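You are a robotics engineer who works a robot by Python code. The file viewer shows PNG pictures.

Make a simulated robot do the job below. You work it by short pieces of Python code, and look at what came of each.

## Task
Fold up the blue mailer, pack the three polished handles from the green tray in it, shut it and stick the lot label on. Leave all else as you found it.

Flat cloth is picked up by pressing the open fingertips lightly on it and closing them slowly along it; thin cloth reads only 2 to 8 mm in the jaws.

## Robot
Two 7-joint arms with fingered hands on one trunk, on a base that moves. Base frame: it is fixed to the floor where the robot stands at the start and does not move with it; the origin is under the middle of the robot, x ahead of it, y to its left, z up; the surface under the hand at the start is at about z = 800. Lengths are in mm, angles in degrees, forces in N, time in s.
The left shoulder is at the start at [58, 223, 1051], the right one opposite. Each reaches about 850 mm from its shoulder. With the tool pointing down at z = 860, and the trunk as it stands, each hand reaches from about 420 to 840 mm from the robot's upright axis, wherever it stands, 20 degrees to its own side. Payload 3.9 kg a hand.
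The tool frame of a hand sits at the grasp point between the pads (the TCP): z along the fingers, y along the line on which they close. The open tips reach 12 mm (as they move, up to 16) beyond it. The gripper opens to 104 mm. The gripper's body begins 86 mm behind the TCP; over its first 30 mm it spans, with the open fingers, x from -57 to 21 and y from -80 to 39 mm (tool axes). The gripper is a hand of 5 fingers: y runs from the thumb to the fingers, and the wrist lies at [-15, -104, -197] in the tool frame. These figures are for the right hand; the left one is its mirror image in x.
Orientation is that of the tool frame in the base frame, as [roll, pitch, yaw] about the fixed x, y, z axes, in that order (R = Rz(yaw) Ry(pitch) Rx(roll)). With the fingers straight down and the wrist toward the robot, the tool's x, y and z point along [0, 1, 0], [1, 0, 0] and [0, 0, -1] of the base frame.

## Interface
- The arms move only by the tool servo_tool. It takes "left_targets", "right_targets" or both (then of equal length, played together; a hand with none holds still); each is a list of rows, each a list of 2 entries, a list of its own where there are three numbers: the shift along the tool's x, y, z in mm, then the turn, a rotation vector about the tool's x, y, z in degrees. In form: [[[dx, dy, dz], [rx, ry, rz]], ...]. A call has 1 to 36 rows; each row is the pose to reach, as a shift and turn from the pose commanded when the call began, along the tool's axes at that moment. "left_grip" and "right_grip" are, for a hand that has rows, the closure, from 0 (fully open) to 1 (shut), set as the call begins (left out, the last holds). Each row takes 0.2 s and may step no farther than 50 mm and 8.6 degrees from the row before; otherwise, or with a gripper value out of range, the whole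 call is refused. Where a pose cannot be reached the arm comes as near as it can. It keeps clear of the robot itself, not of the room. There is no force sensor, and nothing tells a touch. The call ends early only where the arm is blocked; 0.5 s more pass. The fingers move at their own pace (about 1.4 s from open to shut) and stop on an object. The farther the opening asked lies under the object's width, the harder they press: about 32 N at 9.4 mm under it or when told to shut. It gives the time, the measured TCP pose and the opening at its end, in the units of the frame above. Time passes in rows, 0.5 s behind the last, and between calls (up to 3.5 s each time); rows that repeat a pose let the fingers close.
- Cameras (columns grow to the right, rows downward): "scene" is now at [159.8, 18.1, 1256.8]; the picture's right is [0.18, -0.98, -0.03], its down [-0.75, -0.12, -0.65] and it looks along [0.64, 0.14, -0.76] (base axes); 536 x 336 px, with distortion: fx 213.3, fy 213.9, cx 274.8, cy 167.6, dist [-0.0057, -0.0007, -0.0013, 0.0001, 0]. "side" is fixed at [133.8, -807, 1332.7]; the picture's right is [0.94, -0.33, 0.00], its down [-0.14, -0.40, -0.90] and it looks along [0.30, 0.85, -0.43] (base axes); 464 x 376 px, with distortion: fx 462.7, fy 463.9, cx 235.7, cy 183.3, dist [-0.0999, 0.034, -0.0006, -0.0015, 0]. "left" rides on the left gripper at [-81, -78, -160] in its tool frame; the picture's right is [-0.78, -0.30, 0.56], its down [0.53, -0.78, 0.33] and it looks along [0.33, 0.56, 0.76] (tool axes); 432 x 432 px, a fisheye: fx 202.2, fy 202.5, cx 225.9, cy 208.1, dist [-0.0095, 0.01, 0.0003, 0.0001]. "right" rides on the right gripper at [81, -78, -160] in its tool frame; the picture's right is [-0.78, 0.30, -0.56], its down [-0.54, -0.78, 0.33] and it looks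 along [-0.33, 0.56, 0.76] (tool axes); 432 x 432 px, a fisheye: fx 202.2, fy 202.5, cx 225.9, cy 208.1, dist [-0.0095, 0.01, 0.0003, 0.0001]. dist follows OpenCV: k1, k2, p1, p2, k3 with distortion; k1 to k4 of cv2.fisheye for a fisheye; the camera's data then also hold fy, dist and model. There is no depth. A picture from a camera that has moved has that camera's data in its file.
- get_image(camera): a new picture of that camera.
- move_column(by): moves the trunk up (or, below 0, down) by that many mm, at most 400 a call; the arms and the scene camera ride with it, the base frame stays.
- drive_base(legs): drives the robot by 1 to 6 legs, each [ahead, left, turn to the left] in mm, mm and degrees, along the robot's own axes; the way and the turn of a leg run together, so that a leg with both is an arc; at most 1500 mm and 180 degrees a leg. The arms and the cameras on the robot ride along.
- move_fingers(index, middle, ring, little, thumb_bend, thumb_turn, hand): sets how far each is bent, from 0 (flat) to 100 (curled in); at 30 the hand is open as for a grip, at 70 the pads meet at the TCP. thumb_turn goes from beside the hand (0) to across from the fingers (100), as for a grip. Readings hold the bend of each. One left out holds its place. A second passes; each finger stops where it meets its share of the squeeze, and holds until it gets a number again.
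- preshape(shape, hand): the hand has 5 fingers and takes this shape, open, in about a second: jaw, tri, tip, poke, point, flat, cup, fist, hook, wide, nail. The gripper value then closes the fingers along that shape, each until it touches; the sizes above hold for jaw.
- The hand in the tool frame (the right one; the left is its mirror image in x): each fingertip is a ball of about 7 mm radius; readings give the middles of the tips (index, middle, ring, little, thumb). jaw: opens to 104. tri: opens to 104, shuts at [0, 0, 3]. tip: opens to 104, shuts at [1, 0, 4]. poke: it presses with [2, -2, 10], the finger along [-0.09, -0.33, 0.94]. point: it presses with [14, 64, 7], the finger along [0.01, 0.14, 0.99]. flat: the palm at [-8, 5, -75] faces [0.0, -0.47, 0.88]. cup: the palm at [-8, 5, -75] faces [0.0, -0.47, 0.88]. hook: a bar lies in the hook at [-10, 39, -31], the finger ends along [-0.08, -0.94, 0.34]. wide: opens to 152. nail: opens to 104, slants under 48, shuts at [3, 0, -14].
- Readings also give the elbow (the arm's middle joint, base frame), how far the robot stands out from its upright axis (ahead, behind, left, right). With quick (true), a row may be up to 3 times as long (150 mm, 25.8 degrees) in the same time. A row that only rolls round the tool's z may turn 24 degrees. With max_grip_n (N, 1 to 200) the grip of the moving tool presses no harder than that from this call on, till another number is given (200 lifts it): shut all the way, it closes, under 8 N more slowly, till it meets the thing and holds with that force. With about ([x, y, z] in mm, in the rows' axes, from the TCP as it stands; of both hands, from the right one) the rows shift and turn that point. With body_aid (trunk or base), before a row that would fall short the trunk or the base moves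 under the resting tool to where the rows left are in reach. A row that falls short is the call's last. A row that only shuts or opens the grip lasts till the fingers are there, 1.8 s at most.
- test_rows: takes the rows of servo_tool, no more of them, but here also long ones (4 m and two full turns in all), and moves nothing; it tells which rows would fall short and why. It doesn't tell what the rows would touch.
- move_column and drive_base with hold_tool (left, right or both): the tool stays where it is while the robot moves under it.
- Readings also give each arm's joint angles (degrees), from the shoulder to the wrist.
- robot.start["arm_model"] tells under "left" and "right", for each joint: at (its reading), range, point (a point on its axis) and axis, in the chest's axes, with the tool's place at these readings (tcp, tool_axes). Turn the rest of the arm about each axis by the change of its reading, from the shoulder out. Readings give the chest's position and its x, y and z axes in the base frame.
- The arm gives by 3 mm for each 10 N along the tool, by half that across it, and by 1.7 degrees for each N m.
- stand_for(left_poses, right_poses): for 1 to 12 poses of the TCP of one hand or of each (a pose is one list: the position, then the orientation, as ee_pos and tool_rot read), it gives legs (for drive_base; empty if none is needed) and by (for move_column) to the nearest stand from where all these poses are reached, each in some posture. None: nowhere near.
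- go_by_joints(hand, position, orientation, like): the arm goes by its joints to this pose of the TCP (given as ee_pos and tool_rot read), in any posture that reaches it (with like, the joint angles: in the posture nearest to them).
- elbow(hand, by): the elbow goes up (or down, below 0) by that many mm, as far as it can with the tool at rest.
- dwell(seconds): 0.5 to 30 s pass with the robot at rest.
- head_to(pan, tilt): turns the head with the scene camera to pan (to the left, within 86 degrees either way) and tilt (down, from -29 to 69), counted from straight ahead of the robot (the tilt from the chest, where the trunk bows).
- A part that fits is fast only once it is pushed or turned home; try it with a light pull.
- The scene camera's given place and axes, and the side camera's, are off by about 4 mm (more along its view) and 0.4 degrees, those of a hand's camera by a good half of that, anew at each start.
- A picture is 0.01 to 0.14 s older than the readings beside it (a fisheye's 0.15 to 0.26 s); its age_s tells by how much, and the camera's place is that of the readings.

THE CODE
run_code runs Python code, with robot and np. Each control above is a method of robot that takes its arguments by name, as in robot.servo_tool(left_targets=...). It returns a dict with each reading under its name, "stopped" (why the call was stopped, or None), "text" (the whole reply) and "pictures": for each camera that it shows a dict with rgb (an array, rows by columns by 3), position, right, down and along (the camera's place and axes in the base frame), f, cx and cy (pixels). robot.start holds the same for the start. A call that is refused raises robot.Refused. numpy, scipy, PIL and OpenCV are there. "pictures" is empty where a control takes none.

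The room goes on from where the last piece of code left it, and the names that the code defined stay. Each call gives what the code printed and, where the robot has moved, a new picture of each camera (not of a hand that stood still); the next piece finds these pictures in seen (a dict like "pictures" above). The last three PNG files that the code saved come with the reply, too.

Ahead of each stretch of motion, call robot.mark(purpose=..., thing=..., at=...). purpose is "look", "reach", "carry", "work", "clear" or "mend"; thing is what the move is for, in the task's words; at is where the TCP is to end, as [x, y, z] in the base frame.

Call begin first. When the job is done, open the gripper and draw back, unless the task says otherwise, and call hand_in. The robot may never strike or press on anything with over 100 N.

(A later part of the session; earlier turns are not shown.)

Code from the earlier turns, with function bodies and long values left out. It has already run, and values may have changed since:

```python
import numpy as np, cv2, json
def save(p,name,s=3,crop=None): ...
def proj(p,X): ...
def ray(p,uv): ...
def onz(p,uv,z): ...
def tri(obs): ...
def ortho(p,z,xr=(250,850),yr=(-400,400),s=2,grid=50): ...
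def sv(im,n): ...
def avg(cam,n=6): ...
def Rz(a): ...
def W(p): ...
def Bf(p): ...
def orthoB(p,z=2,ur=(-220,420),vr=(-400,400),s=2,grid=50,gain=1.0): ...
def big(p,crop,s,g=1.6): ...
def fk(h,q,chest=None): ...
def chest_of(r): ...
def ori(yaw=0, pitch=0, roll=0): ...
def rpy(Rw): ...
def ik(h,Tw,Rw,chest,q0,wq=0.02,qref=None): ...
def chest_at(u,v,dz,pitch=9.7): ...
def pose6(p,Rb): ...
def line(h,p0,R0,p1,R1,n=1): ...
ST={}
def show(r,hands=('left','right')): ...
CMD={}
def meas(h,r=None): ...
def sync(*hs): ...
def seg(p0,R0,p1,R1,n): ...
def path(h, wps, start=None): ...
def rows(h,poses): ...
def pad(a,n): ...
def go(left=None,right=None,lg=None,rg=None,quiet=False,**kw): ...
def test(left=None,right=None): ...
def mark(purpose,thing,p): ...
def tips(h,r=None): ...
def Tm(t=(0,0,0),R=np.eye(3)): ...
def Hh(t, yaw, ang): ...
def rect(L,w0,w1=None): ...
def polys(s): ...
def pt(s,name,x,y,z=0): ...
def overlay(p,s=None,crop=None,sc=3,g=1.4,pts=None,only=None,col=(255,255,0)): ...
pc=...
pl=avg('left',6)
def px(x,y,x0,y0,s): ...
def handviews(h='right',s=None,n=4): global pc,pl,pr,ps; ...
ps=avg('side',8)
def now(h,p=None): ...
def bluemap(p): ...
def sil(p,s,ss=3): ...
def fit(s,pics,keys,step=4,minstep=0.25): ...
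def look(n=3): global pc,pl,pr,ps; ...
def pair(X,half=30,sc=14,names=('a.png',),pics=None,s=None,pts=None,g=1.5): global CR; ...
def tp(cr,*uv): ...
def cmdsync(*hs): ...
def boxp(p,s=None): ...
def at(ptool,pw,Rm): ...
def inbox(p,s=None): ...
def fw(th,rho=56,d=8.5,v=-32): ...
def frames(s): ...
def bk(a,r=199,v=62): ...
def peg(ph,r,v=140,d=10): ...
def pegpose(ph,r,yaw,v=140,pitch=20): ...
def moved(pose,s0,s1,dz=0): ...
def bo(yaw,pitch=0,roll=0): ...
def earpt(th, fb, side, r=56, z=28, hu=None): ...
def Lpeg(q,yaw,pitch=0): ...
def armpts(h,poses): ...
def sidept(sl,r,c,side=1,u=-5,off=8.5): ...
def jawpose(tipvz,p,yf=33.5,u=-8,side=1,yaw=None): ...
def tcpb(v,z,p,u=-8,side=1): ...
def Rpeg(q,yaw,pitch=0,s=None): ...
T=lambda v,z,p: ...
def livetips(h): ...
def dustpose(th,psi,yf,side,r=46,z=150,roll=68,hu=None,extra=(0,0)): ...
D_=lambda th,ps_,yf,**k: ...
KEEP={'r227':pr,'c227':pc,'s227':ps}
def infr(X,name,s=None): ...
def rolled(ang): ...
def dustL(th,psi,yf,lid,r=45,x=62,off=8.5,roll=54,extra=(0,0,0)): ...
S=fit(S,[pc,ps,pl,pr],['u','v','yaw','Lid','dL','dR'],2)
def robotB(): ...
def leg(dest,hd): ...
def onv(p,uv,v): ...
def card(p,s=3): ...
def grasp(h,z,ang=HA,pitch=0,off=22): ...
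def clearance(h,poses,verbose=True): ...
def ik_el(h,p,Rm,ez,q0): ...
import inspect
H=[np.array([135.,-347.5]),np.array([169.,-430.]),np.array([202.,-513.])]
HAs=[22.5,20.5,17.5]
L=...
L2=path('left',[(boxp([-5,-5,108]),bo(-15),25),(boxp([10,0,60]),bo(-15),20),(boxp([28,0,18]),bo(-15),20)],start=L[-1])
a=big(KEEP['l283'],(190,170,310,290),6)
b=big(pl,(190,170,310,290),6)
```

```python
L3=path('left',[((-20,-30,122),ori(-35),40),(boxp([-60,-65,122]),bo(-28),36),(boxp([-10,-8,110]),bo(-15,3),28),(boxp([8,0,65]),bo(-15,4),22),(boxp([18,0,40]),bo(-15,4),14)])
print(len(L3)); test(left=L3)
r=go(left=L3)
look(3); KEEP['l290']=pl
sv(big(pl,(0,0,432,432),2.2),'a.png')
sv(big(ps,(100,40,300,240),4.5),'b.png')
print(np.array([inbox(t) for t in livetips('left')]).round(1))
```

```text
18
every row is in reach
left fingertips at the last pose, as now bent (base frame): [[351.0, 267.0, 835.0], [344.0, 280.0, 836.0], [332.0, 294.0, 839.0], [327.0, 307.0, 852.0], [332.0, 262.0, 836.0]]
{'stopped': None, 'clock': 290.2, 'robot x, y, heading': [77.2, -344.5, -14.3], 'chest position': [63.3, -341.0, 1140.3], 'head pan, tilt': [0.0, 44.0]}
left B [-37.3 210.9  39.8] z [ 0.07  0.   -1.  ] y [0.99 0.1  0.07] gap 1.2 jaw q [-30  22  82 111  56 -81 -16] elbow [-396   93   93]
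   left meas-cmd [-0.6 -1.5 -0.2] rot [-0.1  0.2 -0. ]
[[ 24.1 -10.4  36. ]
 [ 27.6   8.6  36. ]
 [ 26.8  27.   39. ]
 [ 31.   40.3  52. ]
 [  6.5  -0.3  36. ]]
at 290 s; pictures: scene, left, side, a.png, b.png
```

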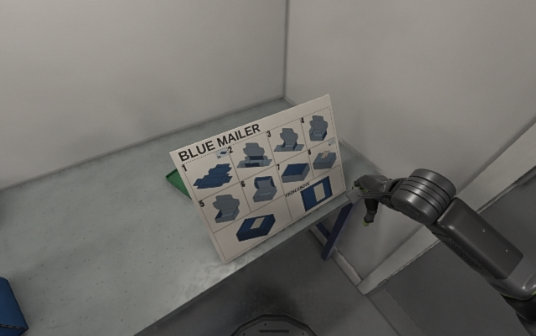

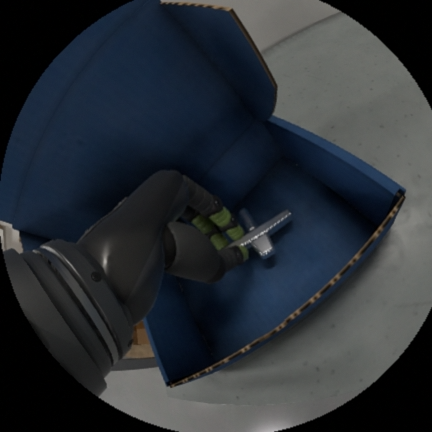

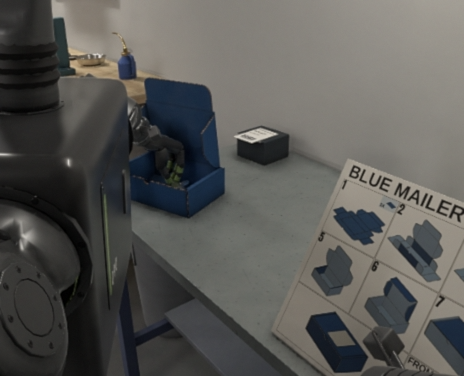

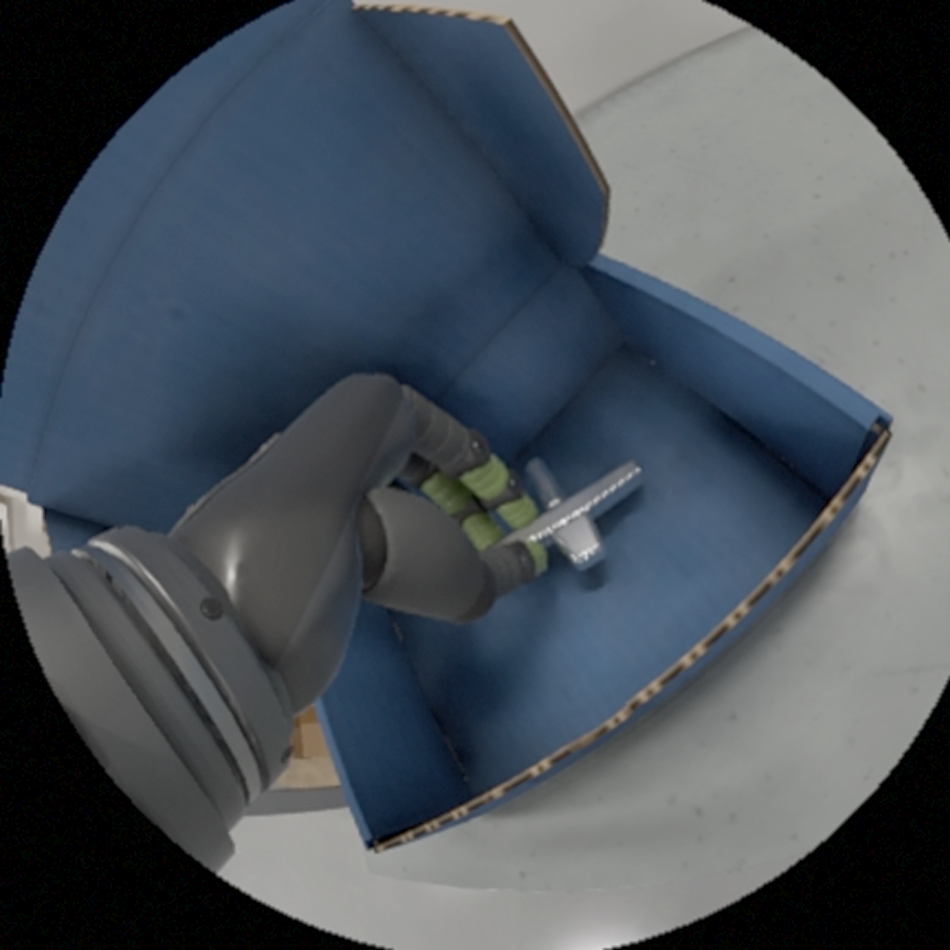

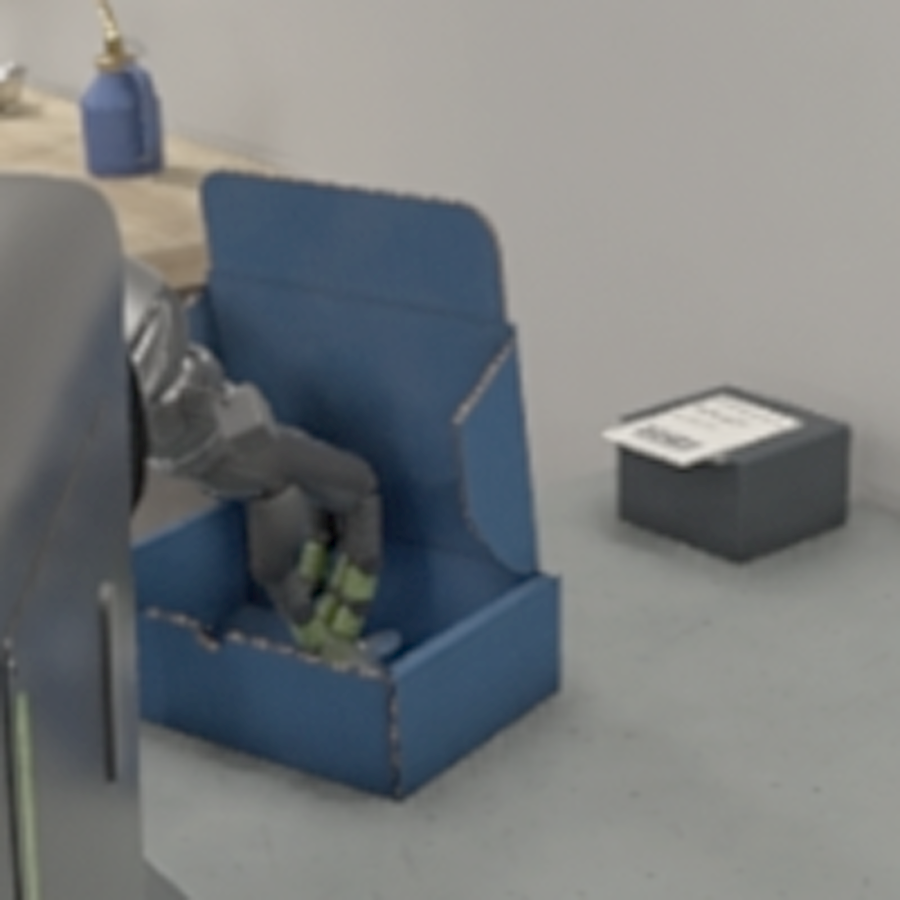

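```python
r=go(left=path('left',[(boxp([25,0,24]),bo(-15,2),10),(boxp([26,0,16]),bo(-15,1),4)]))
mark('clear','polished handle 1',boxp([0,-5,80]))
r=go(left=[CMD['left']],lg=0.72)
print(np.array([inbox(t) for t in livetips('left')]).round(1))
look(3)
sv(big(pl,(150,130,370,330),4.5),'a.png')
```

```text
{'stopped': None, 'clock': 291.6, 'robot x, y, heading': [77.2, -344.5, -14.3], 'chest position': [64.1, -340.5, 1139.4], 'head pan, tilt': [0.0, 44.0]}
left B [-29.2 216.2  16.1] z [ 0.02  0.   -1.  ] y [0.99 0.1  0.02] gap 0.7 jaw q [-29  24  79 107  53 -80 -16] elbow [-386   94   89]
   left meas-cmd [-0.   0.9  0.1] rot [-0.1 -0.3  0.1]
{'stopped': None, 'clock': 293.3, 'robot x, y, heading': [77.2, -344.5, -14.3], 'chest position': [64.2, -340.4, 1139.4], 'head pan, tilt': [0.0, 44.0]}
left B [-29.8 214.7  16.6] z [ 0.02  0.   -1.  ] y [0.99 0.1  0.02] gap 28.6 jaw q [-29  24  79 107  53 -80 -16] elbow [-386   95   90]
   left meas-cmd [-0.6 -0.6  0.6] rot [0.1 0.  0.2]
[[ 44.  -10.9  12. ]
 [ 50.1   4.8  12. ]
 [ 54.5  21.6  16. ]
 [ 60.1  35.1  28. ]
 [  5.1   6.   12. ]]
at 293 s; pictures: scene, left, side, a.png
```

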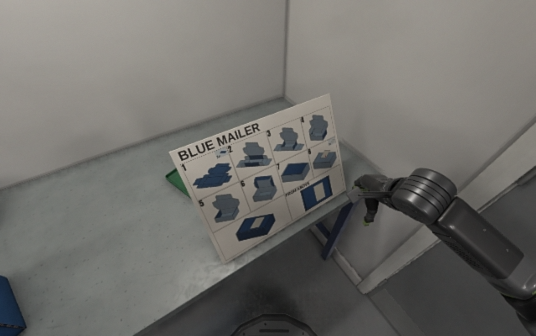

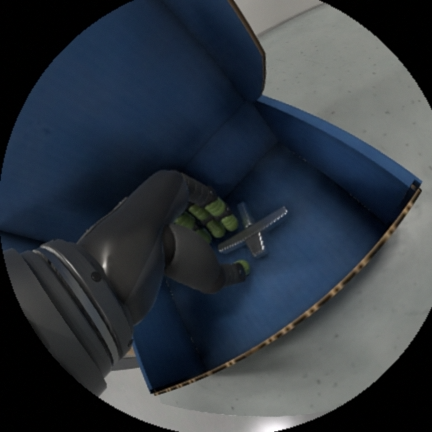

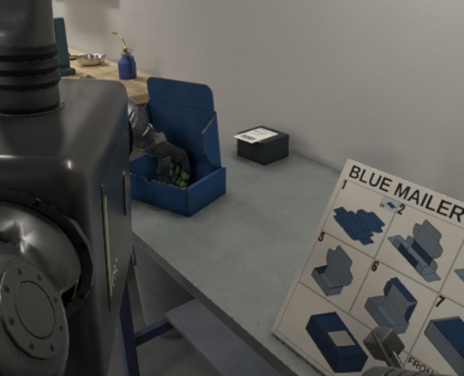

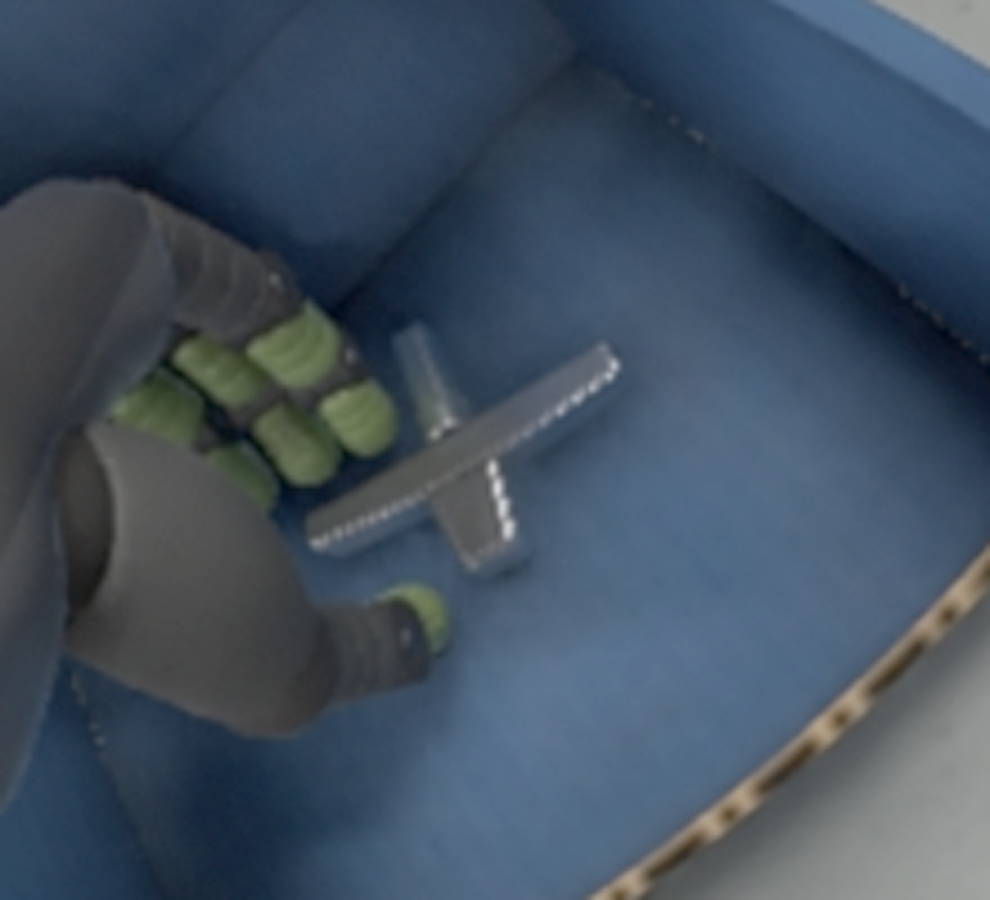

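```python
S0=dict(S)
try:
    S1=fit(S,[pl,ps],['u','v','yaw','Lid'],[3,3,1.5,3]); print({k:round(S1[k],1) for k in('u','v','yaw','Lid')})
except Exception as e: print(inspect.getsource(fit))
p2,R2=grasp(H[1],38,HAs[1])
L=path('left',[(boxp([20,0,45]),bo(-15,3),15),(boxp([-10,-8,110]),bo(-15,3),28),(boxp([-60,-65,125]),bo(-28),36),((-20,-30,128),ori(-35),42),((100,-220,115),ori(-58),42),((160,-355,85),ori(-67),40),(np.r_[p2[:2]+[-3,8],58],R2,30),(p2,R2,12)])
print(len(L)); test(left=L); clearance('left',L)
```

```text
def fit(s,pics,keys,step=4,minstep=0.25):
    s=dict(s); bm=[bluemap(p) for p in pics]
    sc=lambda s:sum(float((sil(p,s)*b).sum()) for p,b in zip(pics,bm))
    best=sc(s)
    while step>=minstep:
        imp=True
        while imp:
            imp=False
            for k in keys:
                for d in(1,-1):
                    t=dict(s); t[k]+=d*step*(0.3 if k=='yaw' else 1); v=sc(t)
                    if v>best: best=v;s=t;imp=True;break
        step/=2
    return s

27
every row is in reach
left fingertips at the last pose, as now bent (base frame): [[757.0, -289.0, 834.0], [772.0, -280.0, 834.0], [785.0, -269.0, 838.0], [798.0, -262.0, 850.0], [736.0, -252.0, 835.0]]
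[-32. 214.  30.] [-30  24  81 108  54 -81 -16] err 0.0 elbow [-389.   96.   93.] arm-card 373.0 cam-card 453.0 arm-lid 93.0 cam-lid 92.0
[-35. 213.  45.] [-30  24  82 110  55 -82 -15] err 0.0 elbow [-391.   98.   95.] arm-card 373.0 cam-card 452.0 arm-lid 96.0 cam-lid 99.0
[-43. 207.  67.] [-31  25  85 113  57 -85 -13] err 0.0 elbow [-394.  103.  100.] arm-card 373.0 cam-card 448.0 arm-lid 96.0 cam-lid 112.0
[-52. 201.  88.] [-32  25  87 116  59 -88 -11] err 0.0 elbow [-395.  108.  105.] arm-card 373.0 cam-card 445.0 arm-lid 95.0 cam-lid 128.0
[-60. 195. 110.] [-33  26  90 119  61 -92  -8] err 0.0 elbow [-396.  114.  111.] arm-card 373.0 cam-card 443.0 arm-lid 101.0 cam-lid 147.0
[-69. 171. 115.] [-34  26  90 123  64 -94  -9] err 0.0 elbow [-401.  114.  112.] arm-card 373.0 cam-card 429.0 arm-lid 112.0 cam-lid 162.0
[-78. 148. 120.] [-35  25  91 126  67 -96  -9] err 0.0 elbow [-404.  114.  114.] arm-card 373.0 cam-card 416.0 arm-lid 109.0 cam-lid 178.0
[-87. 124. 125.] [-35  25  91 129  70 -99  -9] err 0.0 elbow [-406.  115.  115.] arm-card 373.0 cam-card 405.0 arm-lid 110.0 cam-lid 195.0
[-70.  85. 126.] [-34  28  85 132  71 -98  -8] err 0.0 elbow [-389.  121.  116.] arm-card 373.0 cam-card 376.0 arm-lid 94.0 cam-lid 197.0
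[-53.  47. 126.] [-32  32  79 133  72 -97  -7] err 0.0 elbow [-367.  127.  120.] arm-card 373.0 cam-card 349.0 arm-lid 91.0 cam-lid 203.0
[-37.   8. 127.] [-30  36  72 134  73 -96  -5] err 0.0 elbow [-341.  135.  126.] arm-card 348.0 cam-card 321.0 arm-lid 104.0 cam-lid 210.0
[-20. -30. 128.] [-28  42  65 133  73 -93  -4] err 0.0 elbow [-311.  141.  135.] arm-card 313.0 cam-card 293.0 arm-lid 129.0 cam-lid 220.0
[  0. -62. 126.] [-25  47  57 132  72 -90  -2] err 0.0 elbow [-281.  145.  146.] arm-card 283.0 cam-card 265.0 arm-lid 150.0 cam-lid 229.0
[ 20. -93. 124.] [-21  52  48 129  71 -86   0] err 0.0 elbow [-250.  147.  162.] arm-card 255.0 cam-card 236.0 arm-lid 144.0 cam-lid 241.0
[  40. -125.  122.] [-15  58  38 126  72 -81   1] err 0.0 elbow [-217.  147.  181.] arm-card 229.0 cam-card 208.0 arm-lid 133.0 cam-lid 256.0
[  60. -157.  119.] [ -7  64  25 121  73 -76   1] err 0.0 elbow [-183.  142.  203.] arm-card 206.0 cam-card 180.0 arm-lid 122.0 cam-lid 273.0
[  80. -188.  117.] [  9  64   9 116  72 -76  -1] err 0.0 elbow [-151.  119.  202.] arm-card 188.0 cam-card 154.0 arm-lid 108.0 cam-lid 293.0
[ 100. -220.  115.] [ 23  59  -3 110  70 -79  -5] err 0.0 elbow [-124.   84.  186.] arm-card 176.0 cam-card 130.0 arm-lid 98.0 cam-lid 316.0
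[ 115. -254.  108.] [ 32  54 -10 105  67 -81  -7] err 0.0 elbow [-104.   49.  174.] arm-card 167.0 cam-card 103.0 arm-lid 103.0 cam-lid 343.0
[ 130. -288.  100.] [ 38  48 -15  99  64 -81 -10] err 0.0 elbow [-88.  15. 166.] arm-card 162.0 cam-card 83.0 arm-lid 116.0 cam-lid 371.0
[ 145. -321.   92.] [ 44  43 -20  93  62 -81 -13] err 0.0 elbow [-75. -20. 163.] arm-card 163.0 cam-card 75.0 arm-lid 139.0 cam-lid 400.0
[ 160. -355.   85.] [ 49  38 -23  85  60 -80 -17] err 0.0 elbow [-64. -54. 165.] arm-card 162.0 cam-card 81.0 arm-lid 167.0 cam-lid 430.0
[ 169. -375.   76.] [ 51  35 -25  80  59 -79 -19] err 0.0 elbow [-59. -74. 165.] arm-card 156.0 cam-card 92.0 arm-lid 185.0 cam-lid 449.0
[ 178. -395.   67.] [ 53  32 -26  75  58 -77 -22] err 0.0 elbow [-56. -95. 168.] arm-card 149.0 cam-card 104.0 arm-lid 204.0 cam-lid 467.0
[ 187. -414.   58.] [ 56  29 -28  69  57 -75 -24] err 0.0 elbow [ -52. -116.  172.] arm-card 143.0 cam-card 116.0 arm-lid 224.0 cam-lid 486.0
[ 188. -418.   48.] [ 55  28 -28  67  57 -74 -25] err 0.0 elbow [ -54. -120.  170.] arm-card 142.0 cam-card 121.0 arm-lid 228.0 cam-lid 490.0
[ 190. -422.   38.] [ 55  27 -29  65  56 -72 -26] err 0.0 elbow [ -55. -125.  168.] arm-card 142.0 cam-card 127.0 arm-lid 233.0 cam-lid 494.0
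at 293 s; pictures: scene, side
```

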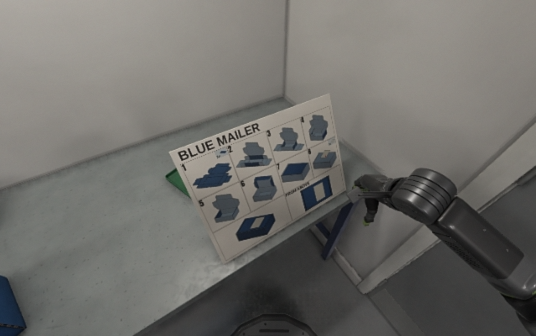

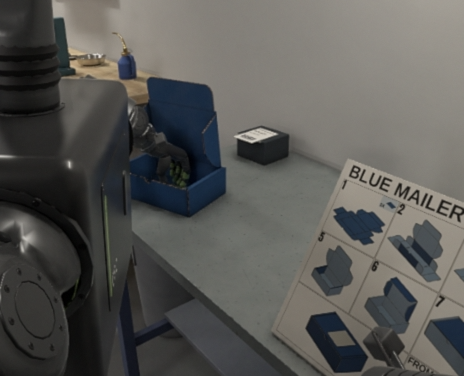

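```python
r=go(left=L[:17])
look(2); KEEP['s297']=ps; KEEP['l297']=pl
q=ST['left_joint angles']
if q[1]<85:
    mark('reach','polished handle 2',np.r_[p2[:2],17])
    r=go(left=L[17:],lg=0.66)
    look(4); KEEP['l300']=pl
    for z in (8,):
        im=orthoB(pl,z,(110,250),(-500,-360),5,20,1.2)
        sv(im,f'o{z}.png')
    sv(big(pl,(150,130,370,330),4.5),'a.png')
S1=fit(S,[KEEP['s297']],['u','v','yaw','Lid'],3); print({k:round(S1[k],1) for k in('u','v','yaw','Lid')})
print(livetips('left').round(1))
```

```text
{'stopped': None, 'clock': 297.3, 'robot x, y, heading': [77.2, -344.5, -14.3], 'chest position': [65.4, -340.4, 1139.7], 'head pan, tilt': [0.0, 44.0]}
left B [  82.9 -187.8  117.6] z [-0.  0. -1.] y [ 0.59 -0.81 -0.01] gap 28.8 jaw q [  5  76   4 116  78 -64   3] elbow [-146  142  258]
   left meas-cmd [2.9 0.6 0.4] rot [0.2 0.2 0.1]
{'stopped': None, 'clock': 300.5, 'robot x, y, heading': [77.2, -344.5, -14.3], 'chest position': [66.6, -342.1, 1139.3], 'head pan, tilt': [0.0, 44.0]}
left B [ 187.3 -422.6   38.3] z [ 0.  0. -1.] y [ 0.35 -0.94 -0.  ] gap 34.4 jaw q [ 57  30 -34  67  60 -70 -23] elbow [ -51 -112  174]
   left meas-cmd [-2.3 -0.3  0.3] rot [ 0.1 -0.1  0. ]
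{'u': -50.5, 'v': 204.5, 'yaw': 18.3, 'Lid': 12.5}
[[ 192.8 -447.2   34. ]
 [ 209.2 -441.9   34. ]
 [ 225.5 -436.6   37. ]
 [ 239.4 -432.6   50. ]
 [ 181.  -398.4   35. ]]
at 301 s; pictures: scene, left, side, o8.png, a.png
```

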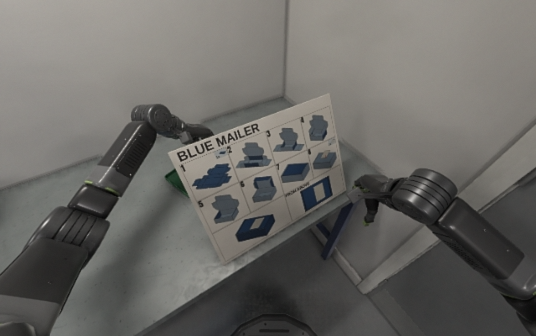

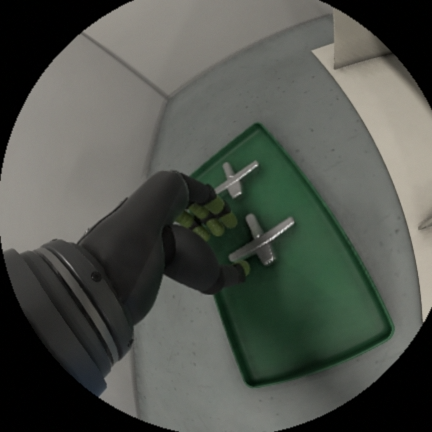

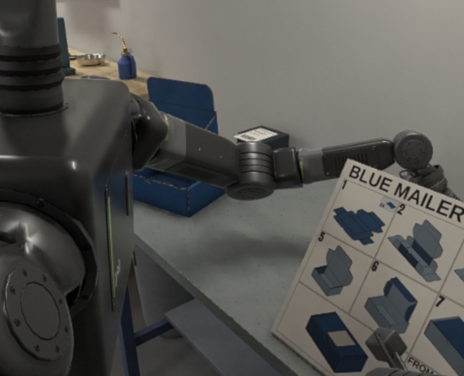

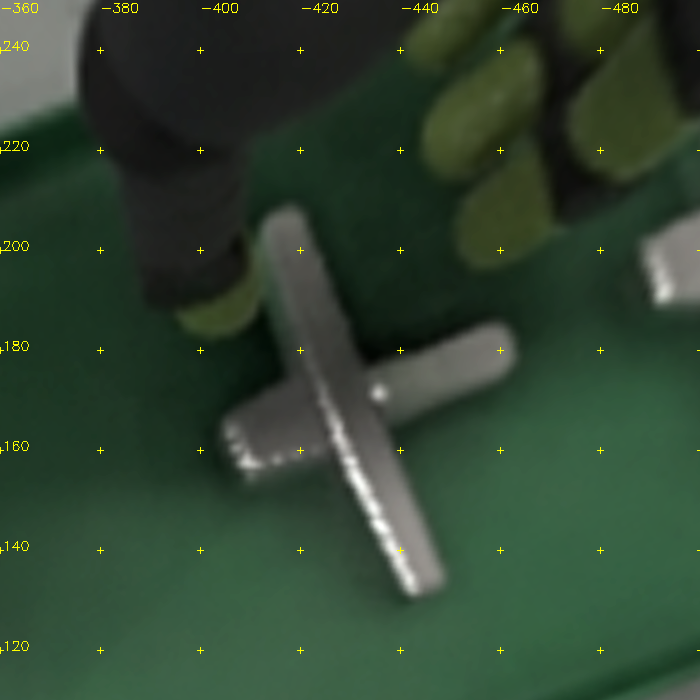

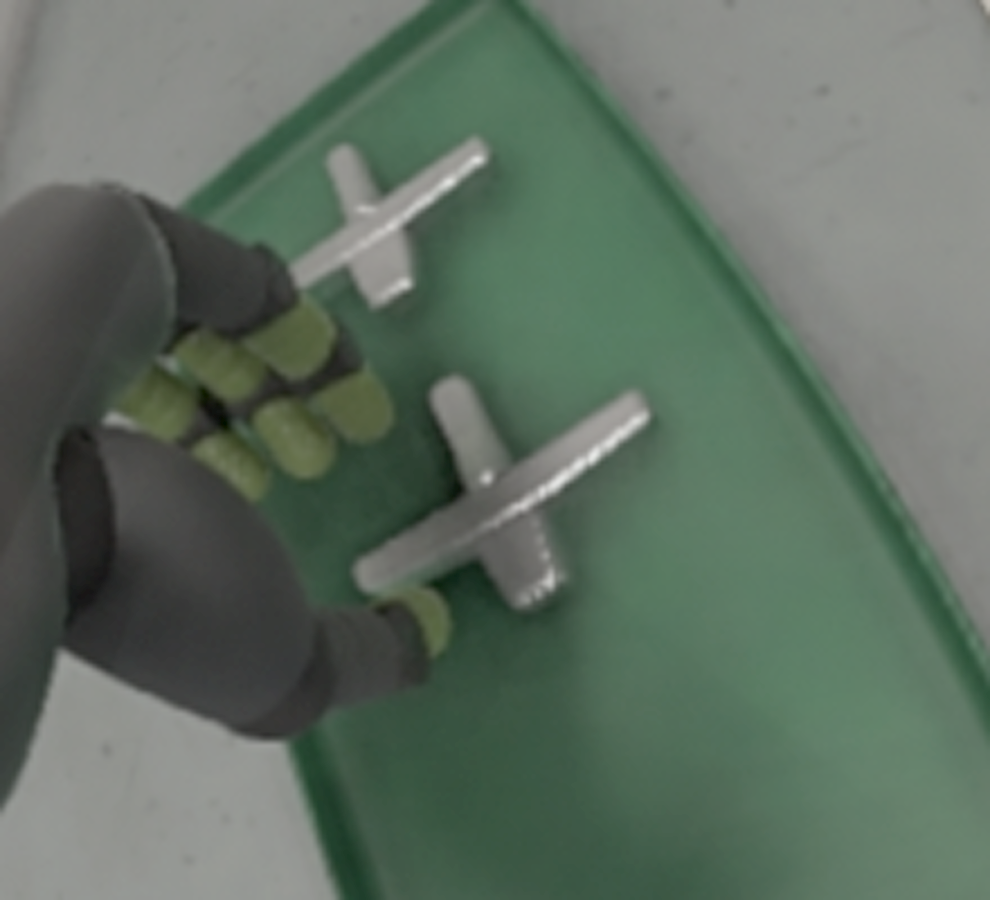

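```python
H[1]=np.array([170.,-430.8])
p,Rm=grasp(H[1],17.5,20.3,off=21.5)
r=go(left=path('left',[(p,Rm,9)]))
r=go(left=[CMD['left']]*3,lg=1.0,max_grip_n=20)
g=[v for k,v in r.items() if 'left' in k and ('open' in k or 'gap' in k)]; print(g)
print(livetips('left').round(1))
look(2); a=big(pl,(190,170,310,290),6); sv(a,'a.png')
```

```text
{'stopped': None, 'clock': 301.5, 'robot x, y, heading': [77.2, -344.5, -14.3], 'chest position': [66.7, -342.0, 1139.3], 'head pan, tilt': [0.0, 44.0]}
left B [ 189.3 -421.9   17.2] z [ 0.  0. -1.] y [ 0.35 -0.94 -0.  ] gap 34.4 jaw q [ 55  30 -34  65  60 -68 -25] elbow [ -52 -114  170]
   left meas-cmd [-0.9  1.5 -0.3] rot [ 0.2 -0.   0.2]
{'stopped': None, 'clock': 303.4, 'robot x, y, heading': [77.2, -344.5, -14.3], 'chest position': [66.7, -342.0, 1139.3], 'head pan, tilt': [0.0, 44.0]}
left B [ 189.  -422.    16.9] z [-0.  0. -1.] y [ 0.35 -0.94 -0.  ] gap 5.2 jaw q [ 55  30 -34  66  60 -68 -25] elbow [ -52 -114  170]
   left meas-cmd [-1.1  1.3 -0.6] rot [0.2 0.1 0.1]
[5.2]
[[ 187.5 -434.    13. ]
 [ 202.7 -429.4   13. ]
 [ 218.  -417.5   16. ]
 [ 232.8 -413.8   29. ]
 [ 186.6 -413.8   15. ]]
at 303 s; pictures: scene, left, side, a.png
```

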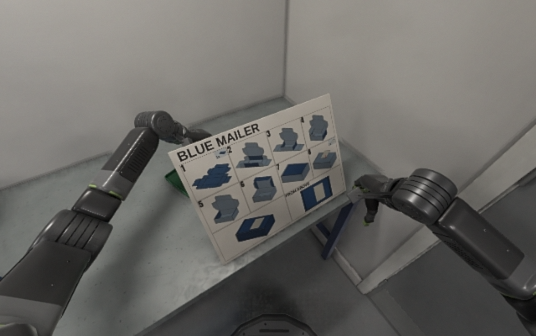

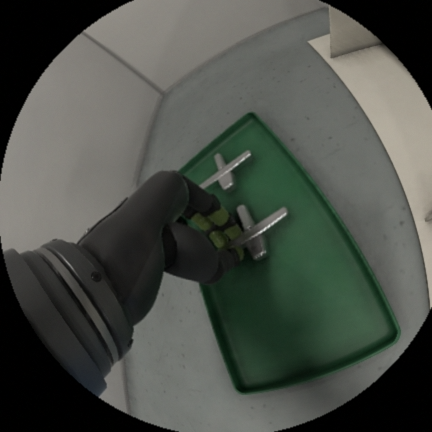

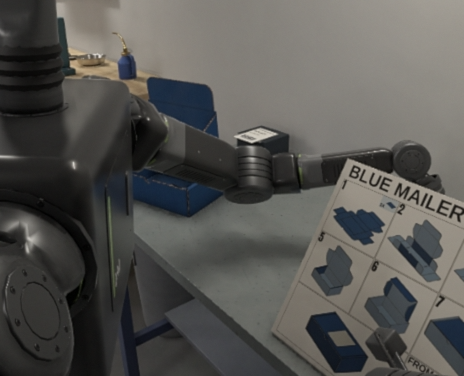

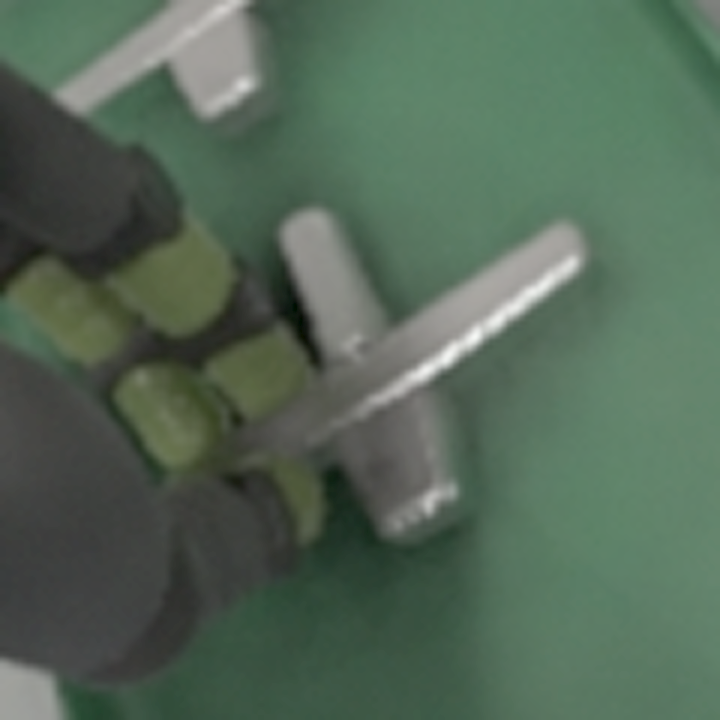

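```python
S.update(u=-50.5,v=205,yaw=19.8)
p,Rm=CMD['left']; mark('carry','polished handle 2',boxp([-25,-38,18]))
L=path('left',[(p+[0,0,8],None,4),(p+[-4,9,38],None,14),((160,-355,88),ori(-67),30),((100,-220,114),ori(-58),40),((-20,-30,124),ori(-35),42),(boxp([-55,-70,122]),bo(-27),36),(boxp([-25,-40,108]),bo(-15,-3),22)])
print(len(L)); test(left=L)
r=go(left=L[:5],quiet=True); look(1); a=big(pl,(190,170,310,290),5)
d=np.abs(pl['rgb'][205:225,270:290].astype(float).mean((0,1))); print(d, ST.get('left_gap',None))
gm=(lambda im:(im[...,1].astype(int)-im[...,0]>15).mean())(pl['rgb'][210:222,272:286]); print('green share at the bar end',gm)
if gm<0.8:
    r=go(left=L[5:])
    look(3); KEEP['l310']=pl
    S1=fit(S,[pl,ps],['u','v','yaw','Lid'],3); print({k:round(S1[k],1) for k in('u','v','yaw','Lid')})
sv(a,'b.png'); sv(big(pl,(0,0,432,432),2.2),'a.png')
```

```text
26
every row is in reach
left fingertips at the last pose, as now bent (base frame): [[346.0, 207.0, 903.0], [341.0, 222.0, 903.0], [329.0, 237.0, 907.0], [325.0, 252.0, 919.0], [326.0, 205.0, 906.0]]
[81.345 95.295 82.74 ] None
green share at the bar end 0.19047619047619047
{'stopped': None, 'clock': 310.5, 'robot x, y, heading': [77.2, -344.5, -14.3], 'chest position': [63.7, -340.0, 1140.0], 'head pan, tilt': [0.0, 44.0]}
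left B [-60.4 156.9 108.3] z [-0.05 -0.01 -1.  ] y [ 1.    0.08 -0.05] gap 4.4 jaw q [-40  29  86 124  62 -93   1] elbow [-402  132  136]
   left meas-cmd [ 0.1 -2.   0.3] rot [-0.2 -0.1 -0.3]
{'u': -44.5, 'v': 207.2, 'yaw': 20.7, 'Lid': 11}
at 310 s; pictures: scene, left, side, b.png, a.png
```

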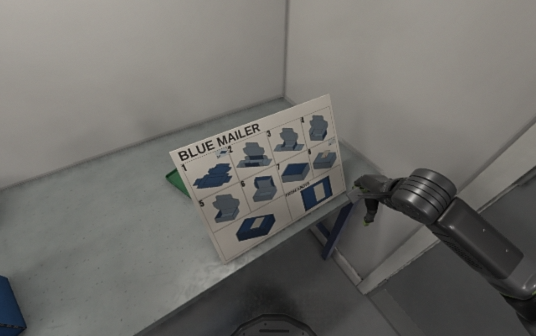

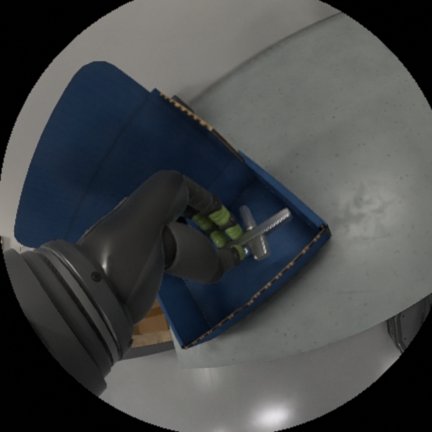

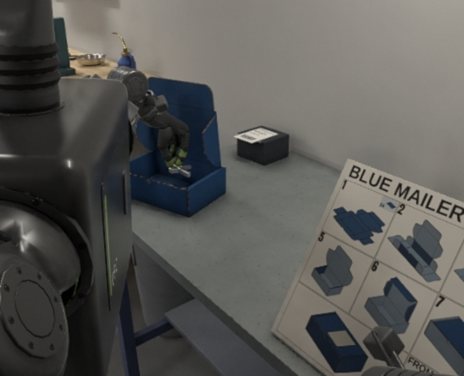

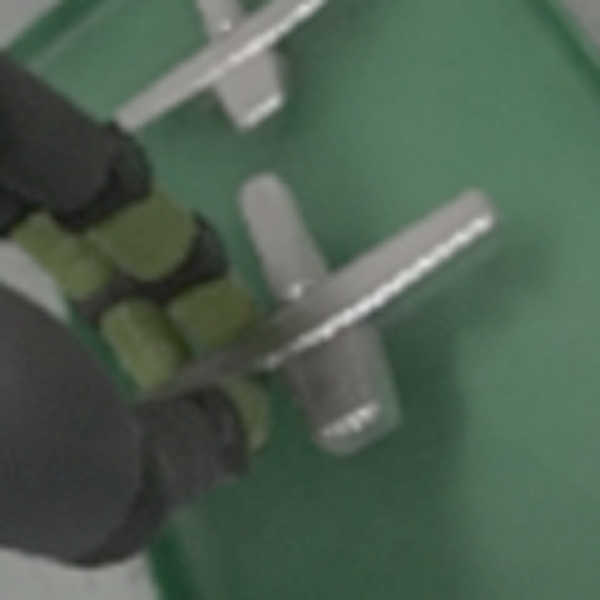

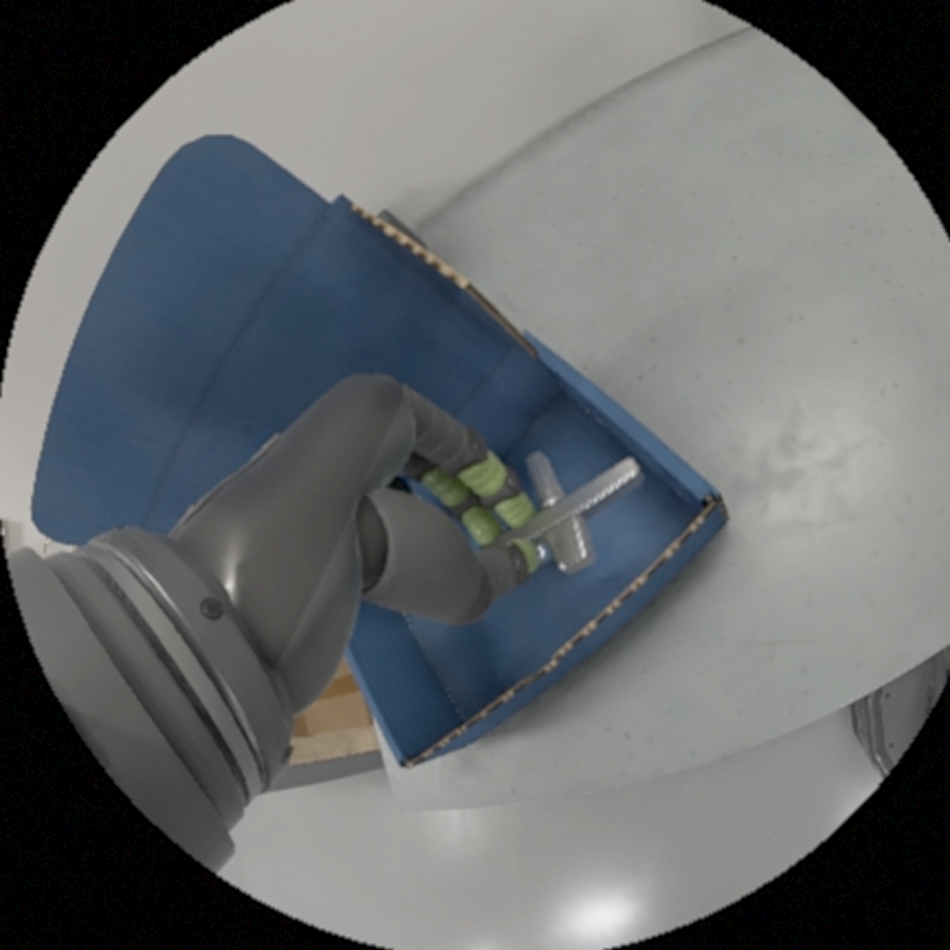

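```python
S.update(u=-45.5,v=205.5,yaw=20.5)
L=path('left',[(boxp([-28,-35,70]),bo(-15,-5),18),(boxp([-31,-36,30]),bo(-15,-7),16),(boxp([-31,-37,18]),bo(-15,-6),5)])
test(left=L)
r=go(left=L)
look(3); KEEP['l313']=pl
sv(big(pl,(130,110,390,370),3.8),'a.png')
print(np.array([inbox(t) for t in livetips('left')]).round(1))
```

```text
every row is in reach
left fingertips at the last pose, as now bent (base frame): [[345.0, 207.0, 813.0], [338.0, 224.0, 813.0], [327.0, 237.0, 816.0], [323.0, 252.0, 829.0], [325.0, 206.0, 817.0]]
{'stopped': None, 'clock': 312.5, 'robot x, y, heading': [77.2, -344.5, -14.3], 'chest position': [63.6, -340.2, 1140.0], 'head pan, tilt': [0.0, 44.0]}
left B [-62.2 160.4  17.8] z [-0.11 -0.01 -0.99] y [ 0.99  0.1  -0.11] gap 4.4 jaw q [-38  22  74 119  54 -83  -3] elbow [-419  107  114]
   left meas-cmd [-0.6  0.4 -0.2] rot [-0.   0.1 -0. ]
[[-24.9 -45.5  13. ]
 [-19.1 -28.4  14. ]
 [-19.7 -11.4  16. ]
 [-13.6   2.9  29. ]
 [-41.2 -33.9  16. ]]
at 313 s; pictures: scene, left, side, a.png
```

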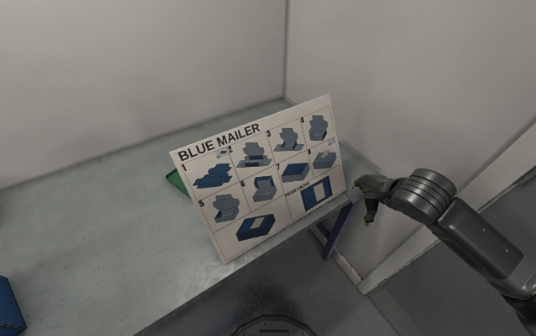

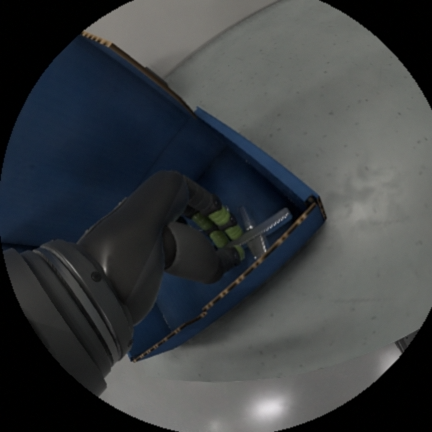

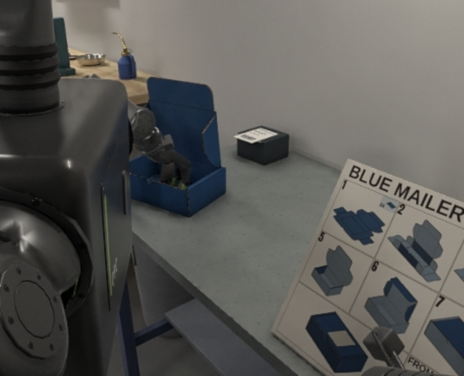

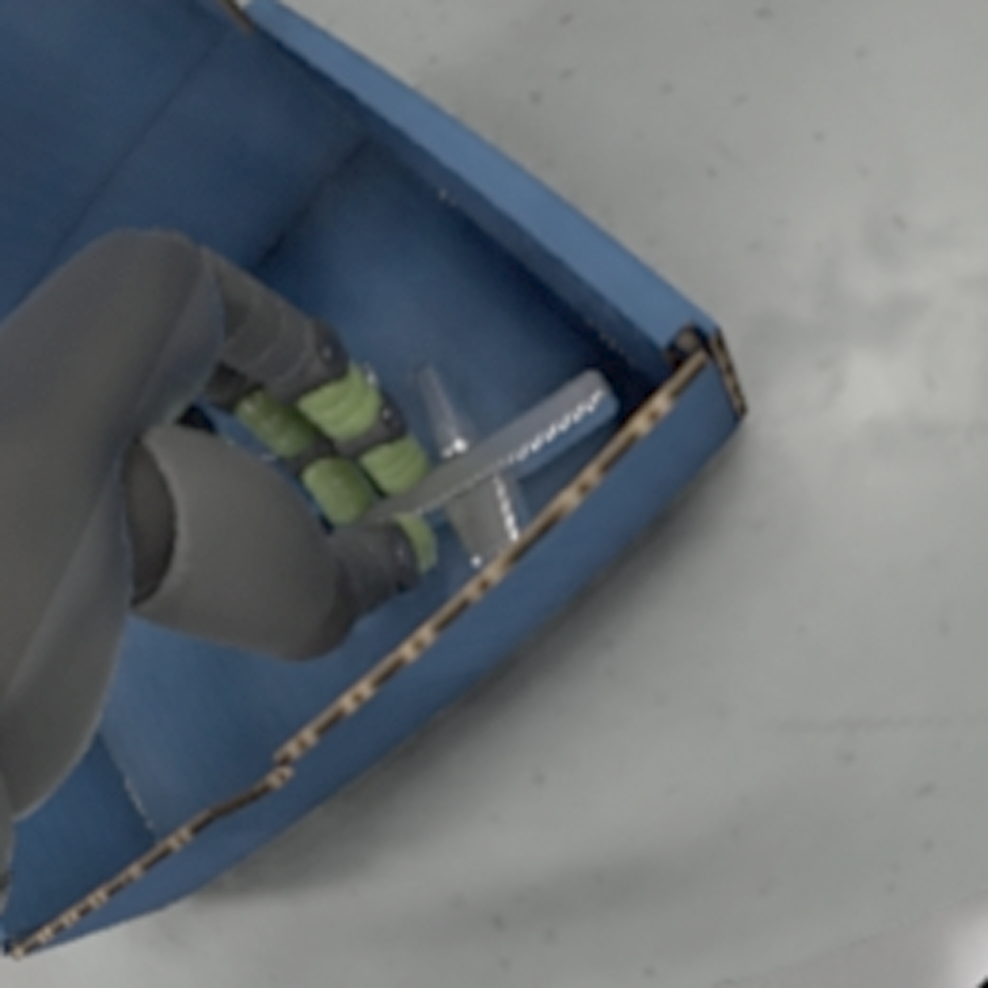

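```python
mark('clear','polished handle 2',boxp([-28,-35,110]))
r=go(left=[CMD['left']],lg=0.82,quiet=True)
look(2); KEEP['l315']=pl; sv(big(pl,(130,110,390,370),3.8),'b.png')
print(np.array([inbox(t) for t in livetips('left')]).round(1))
p3,R3=grasp(H[2],38,HAs[2])
L=path('left',[(boxp([-30,-36,40]),bo(-15,-6),11),(boxp([-28,-38,108]),bo(-15,-3),30),(boxp([-50,-72,122]),bo(-27),30),((-20,-30,124),ori(-35),42),((100,-220,112),ori(-58),42),((165,-355,88),ori(-67),40),((205,-460,72),R3,38),(np.r_[p3[:2]+[-3,8],55],R3,25),(p3,R3,10)])
print(len(L)); test(left=L); clearance('left',L[12:])
```

```text
[[-16.9 -46.7  12. ]
 [-13.1 -30.5  12. ]
 [ -4.2 -15.9  16. ]
 [ -0.3  -1.2  28. ]
 [-48.6 -32.   17. ]]
29
every row is in reach
left fingertips at the last pose, as now bent (base frame): [[811.0, -356.0, 834.0], [825.0, -346.0, 834.0], [841.0, -340.0, 838.0], [852.0, -331.0, 850.0], [797.0, -324.0, 835.0]]
[  0. -62. 122.] [-28  48  57 132  72 -87  -2] err 0.0 elbow [-287.  154.  157.] arm-card 283.0 cam-card 264.0 arm-lid 149.0 cam-lid 230.0
[ 20. -93. 120.] [-24  54  48 129  72 -83   0] err 0.0 elbow [-254.  156.  173.] arm-card 255.0 cam-card 235.0 arm-lid 150.0 cam-lid 241.0
[  40. -125.  118.] [-19  61  38 125  73 -77   2] err 0.0 elbow [-220.  156.  195.] arm-card 230.0 cam-card 207.0 arm-lid 140.0 cam-lid 255.0
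[  60. -157.  116.] [-12  68  26 121  74 -71   3] err 0.0 elbow [-185.  152.  224.] arm-card 207.0 cam-card 180.0 arm-lid 132.0 cam-lid 273.0
[  80. -188.  114.] [  7  68   7 116  74 -72   0] err 0.0 elbow [-152.  129.  220.] arm-card 189.0 cam-card 153.0 arm-lid 117.0 cam-lid 292.0
[ 100. -220.  112.] [ 23  62  -5 110  72 -76  -4] err 0.0 elbow [-124.   92.  197.] arm-card 176.0 cam-card 129.0 arm-lid 103.0 cam-lid 314.0
[ 116. -254.  106.] [ 32  55 -12 105  68 -79  -7] err 0.0 elbow [-104.   55.  182.] arm-card 168.0 cam-card 104.0 arm-lid 104.0 cam-lid 341.0
[ 132. -288.  100.] [ 39  50 -18  99  65 -80 -10] err 0.0 elbow [-86.  19. 173.] arm-card 164.0 cam-card 85.0 arm-lid 115.0 cam-lid 370.0
[ 149. -321.   94.] [ 45  44 -22  92  63 -80 -13] err 0.0 elbow [-72. -17. 171.] arm-card 166.0 cam-card 78.0 arm-lid 137.0 cam-lid 399.0
[ 165. -355.   88.] [ 50  39 -25  84  61 -79 -17] err 0.0 elbow [-60. -53. 172.] arm-card 166.0 cam-card 86.0 arm-lid 165.0 cam-lid 430.0
[ 178. -390.   83.] [ 55  33 -28  75  60 -78 -21] err 0.0 elbow [-51. -89. 178.] arm-card 152.0 cam-card 101.0 arm-lid 198.0 cam-lid 462.0
[ 192. -425.   77.] [ 60  28 -30  66  59 -76 -25] err 0.0 elbow [ -44. -127.  189.] arm-card 136.0 cam-card 116.0 arm-lid 233.0 cam-lid 495.0
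[ 205. -460.   72.] [ 65  22 -32  53  58 -73 -31] err 0.0 elbow [ -40. -167.  206.] arm-card 116.0 cam-card 132.0 arm-lid 274.0 cam-lid 529.0
[ 212. -479.   64.] [ 68  18 -32  45  58 -70 -34] err 0.0 elbow [ -41. -190.  216.] arm-card 101.0 cam-card 141.0 arm-lid 297.0 cam-lid 548.0
[ 220. -498.   55.] [ 72  14 -33  35  58 -66 -38] err 0.0 elbow [ -43. -218.  233.] arm-card 80.0 cam-card 151.0 arm-lid 323.0 cam-lid 568.0
[ 221. -502.   46.] [ 72  13 -33  31  58 -65 -40] err 0.0 elbow [ -44. -225.  236.] arm-card 75.0 cam-card 155.0 arm-lid 330.0 cam-lid 572.0
[ 223. -506.   38.] [ 73  11 -33  27  58 -63 -42] err 0.0 elbow [ -46. -234.  241.] arm-card 68.0 cam-card 159.0 arm-lid 338.0 cam-lid 576.0
at 314 s; pictures: scene, left, side, b.png
```

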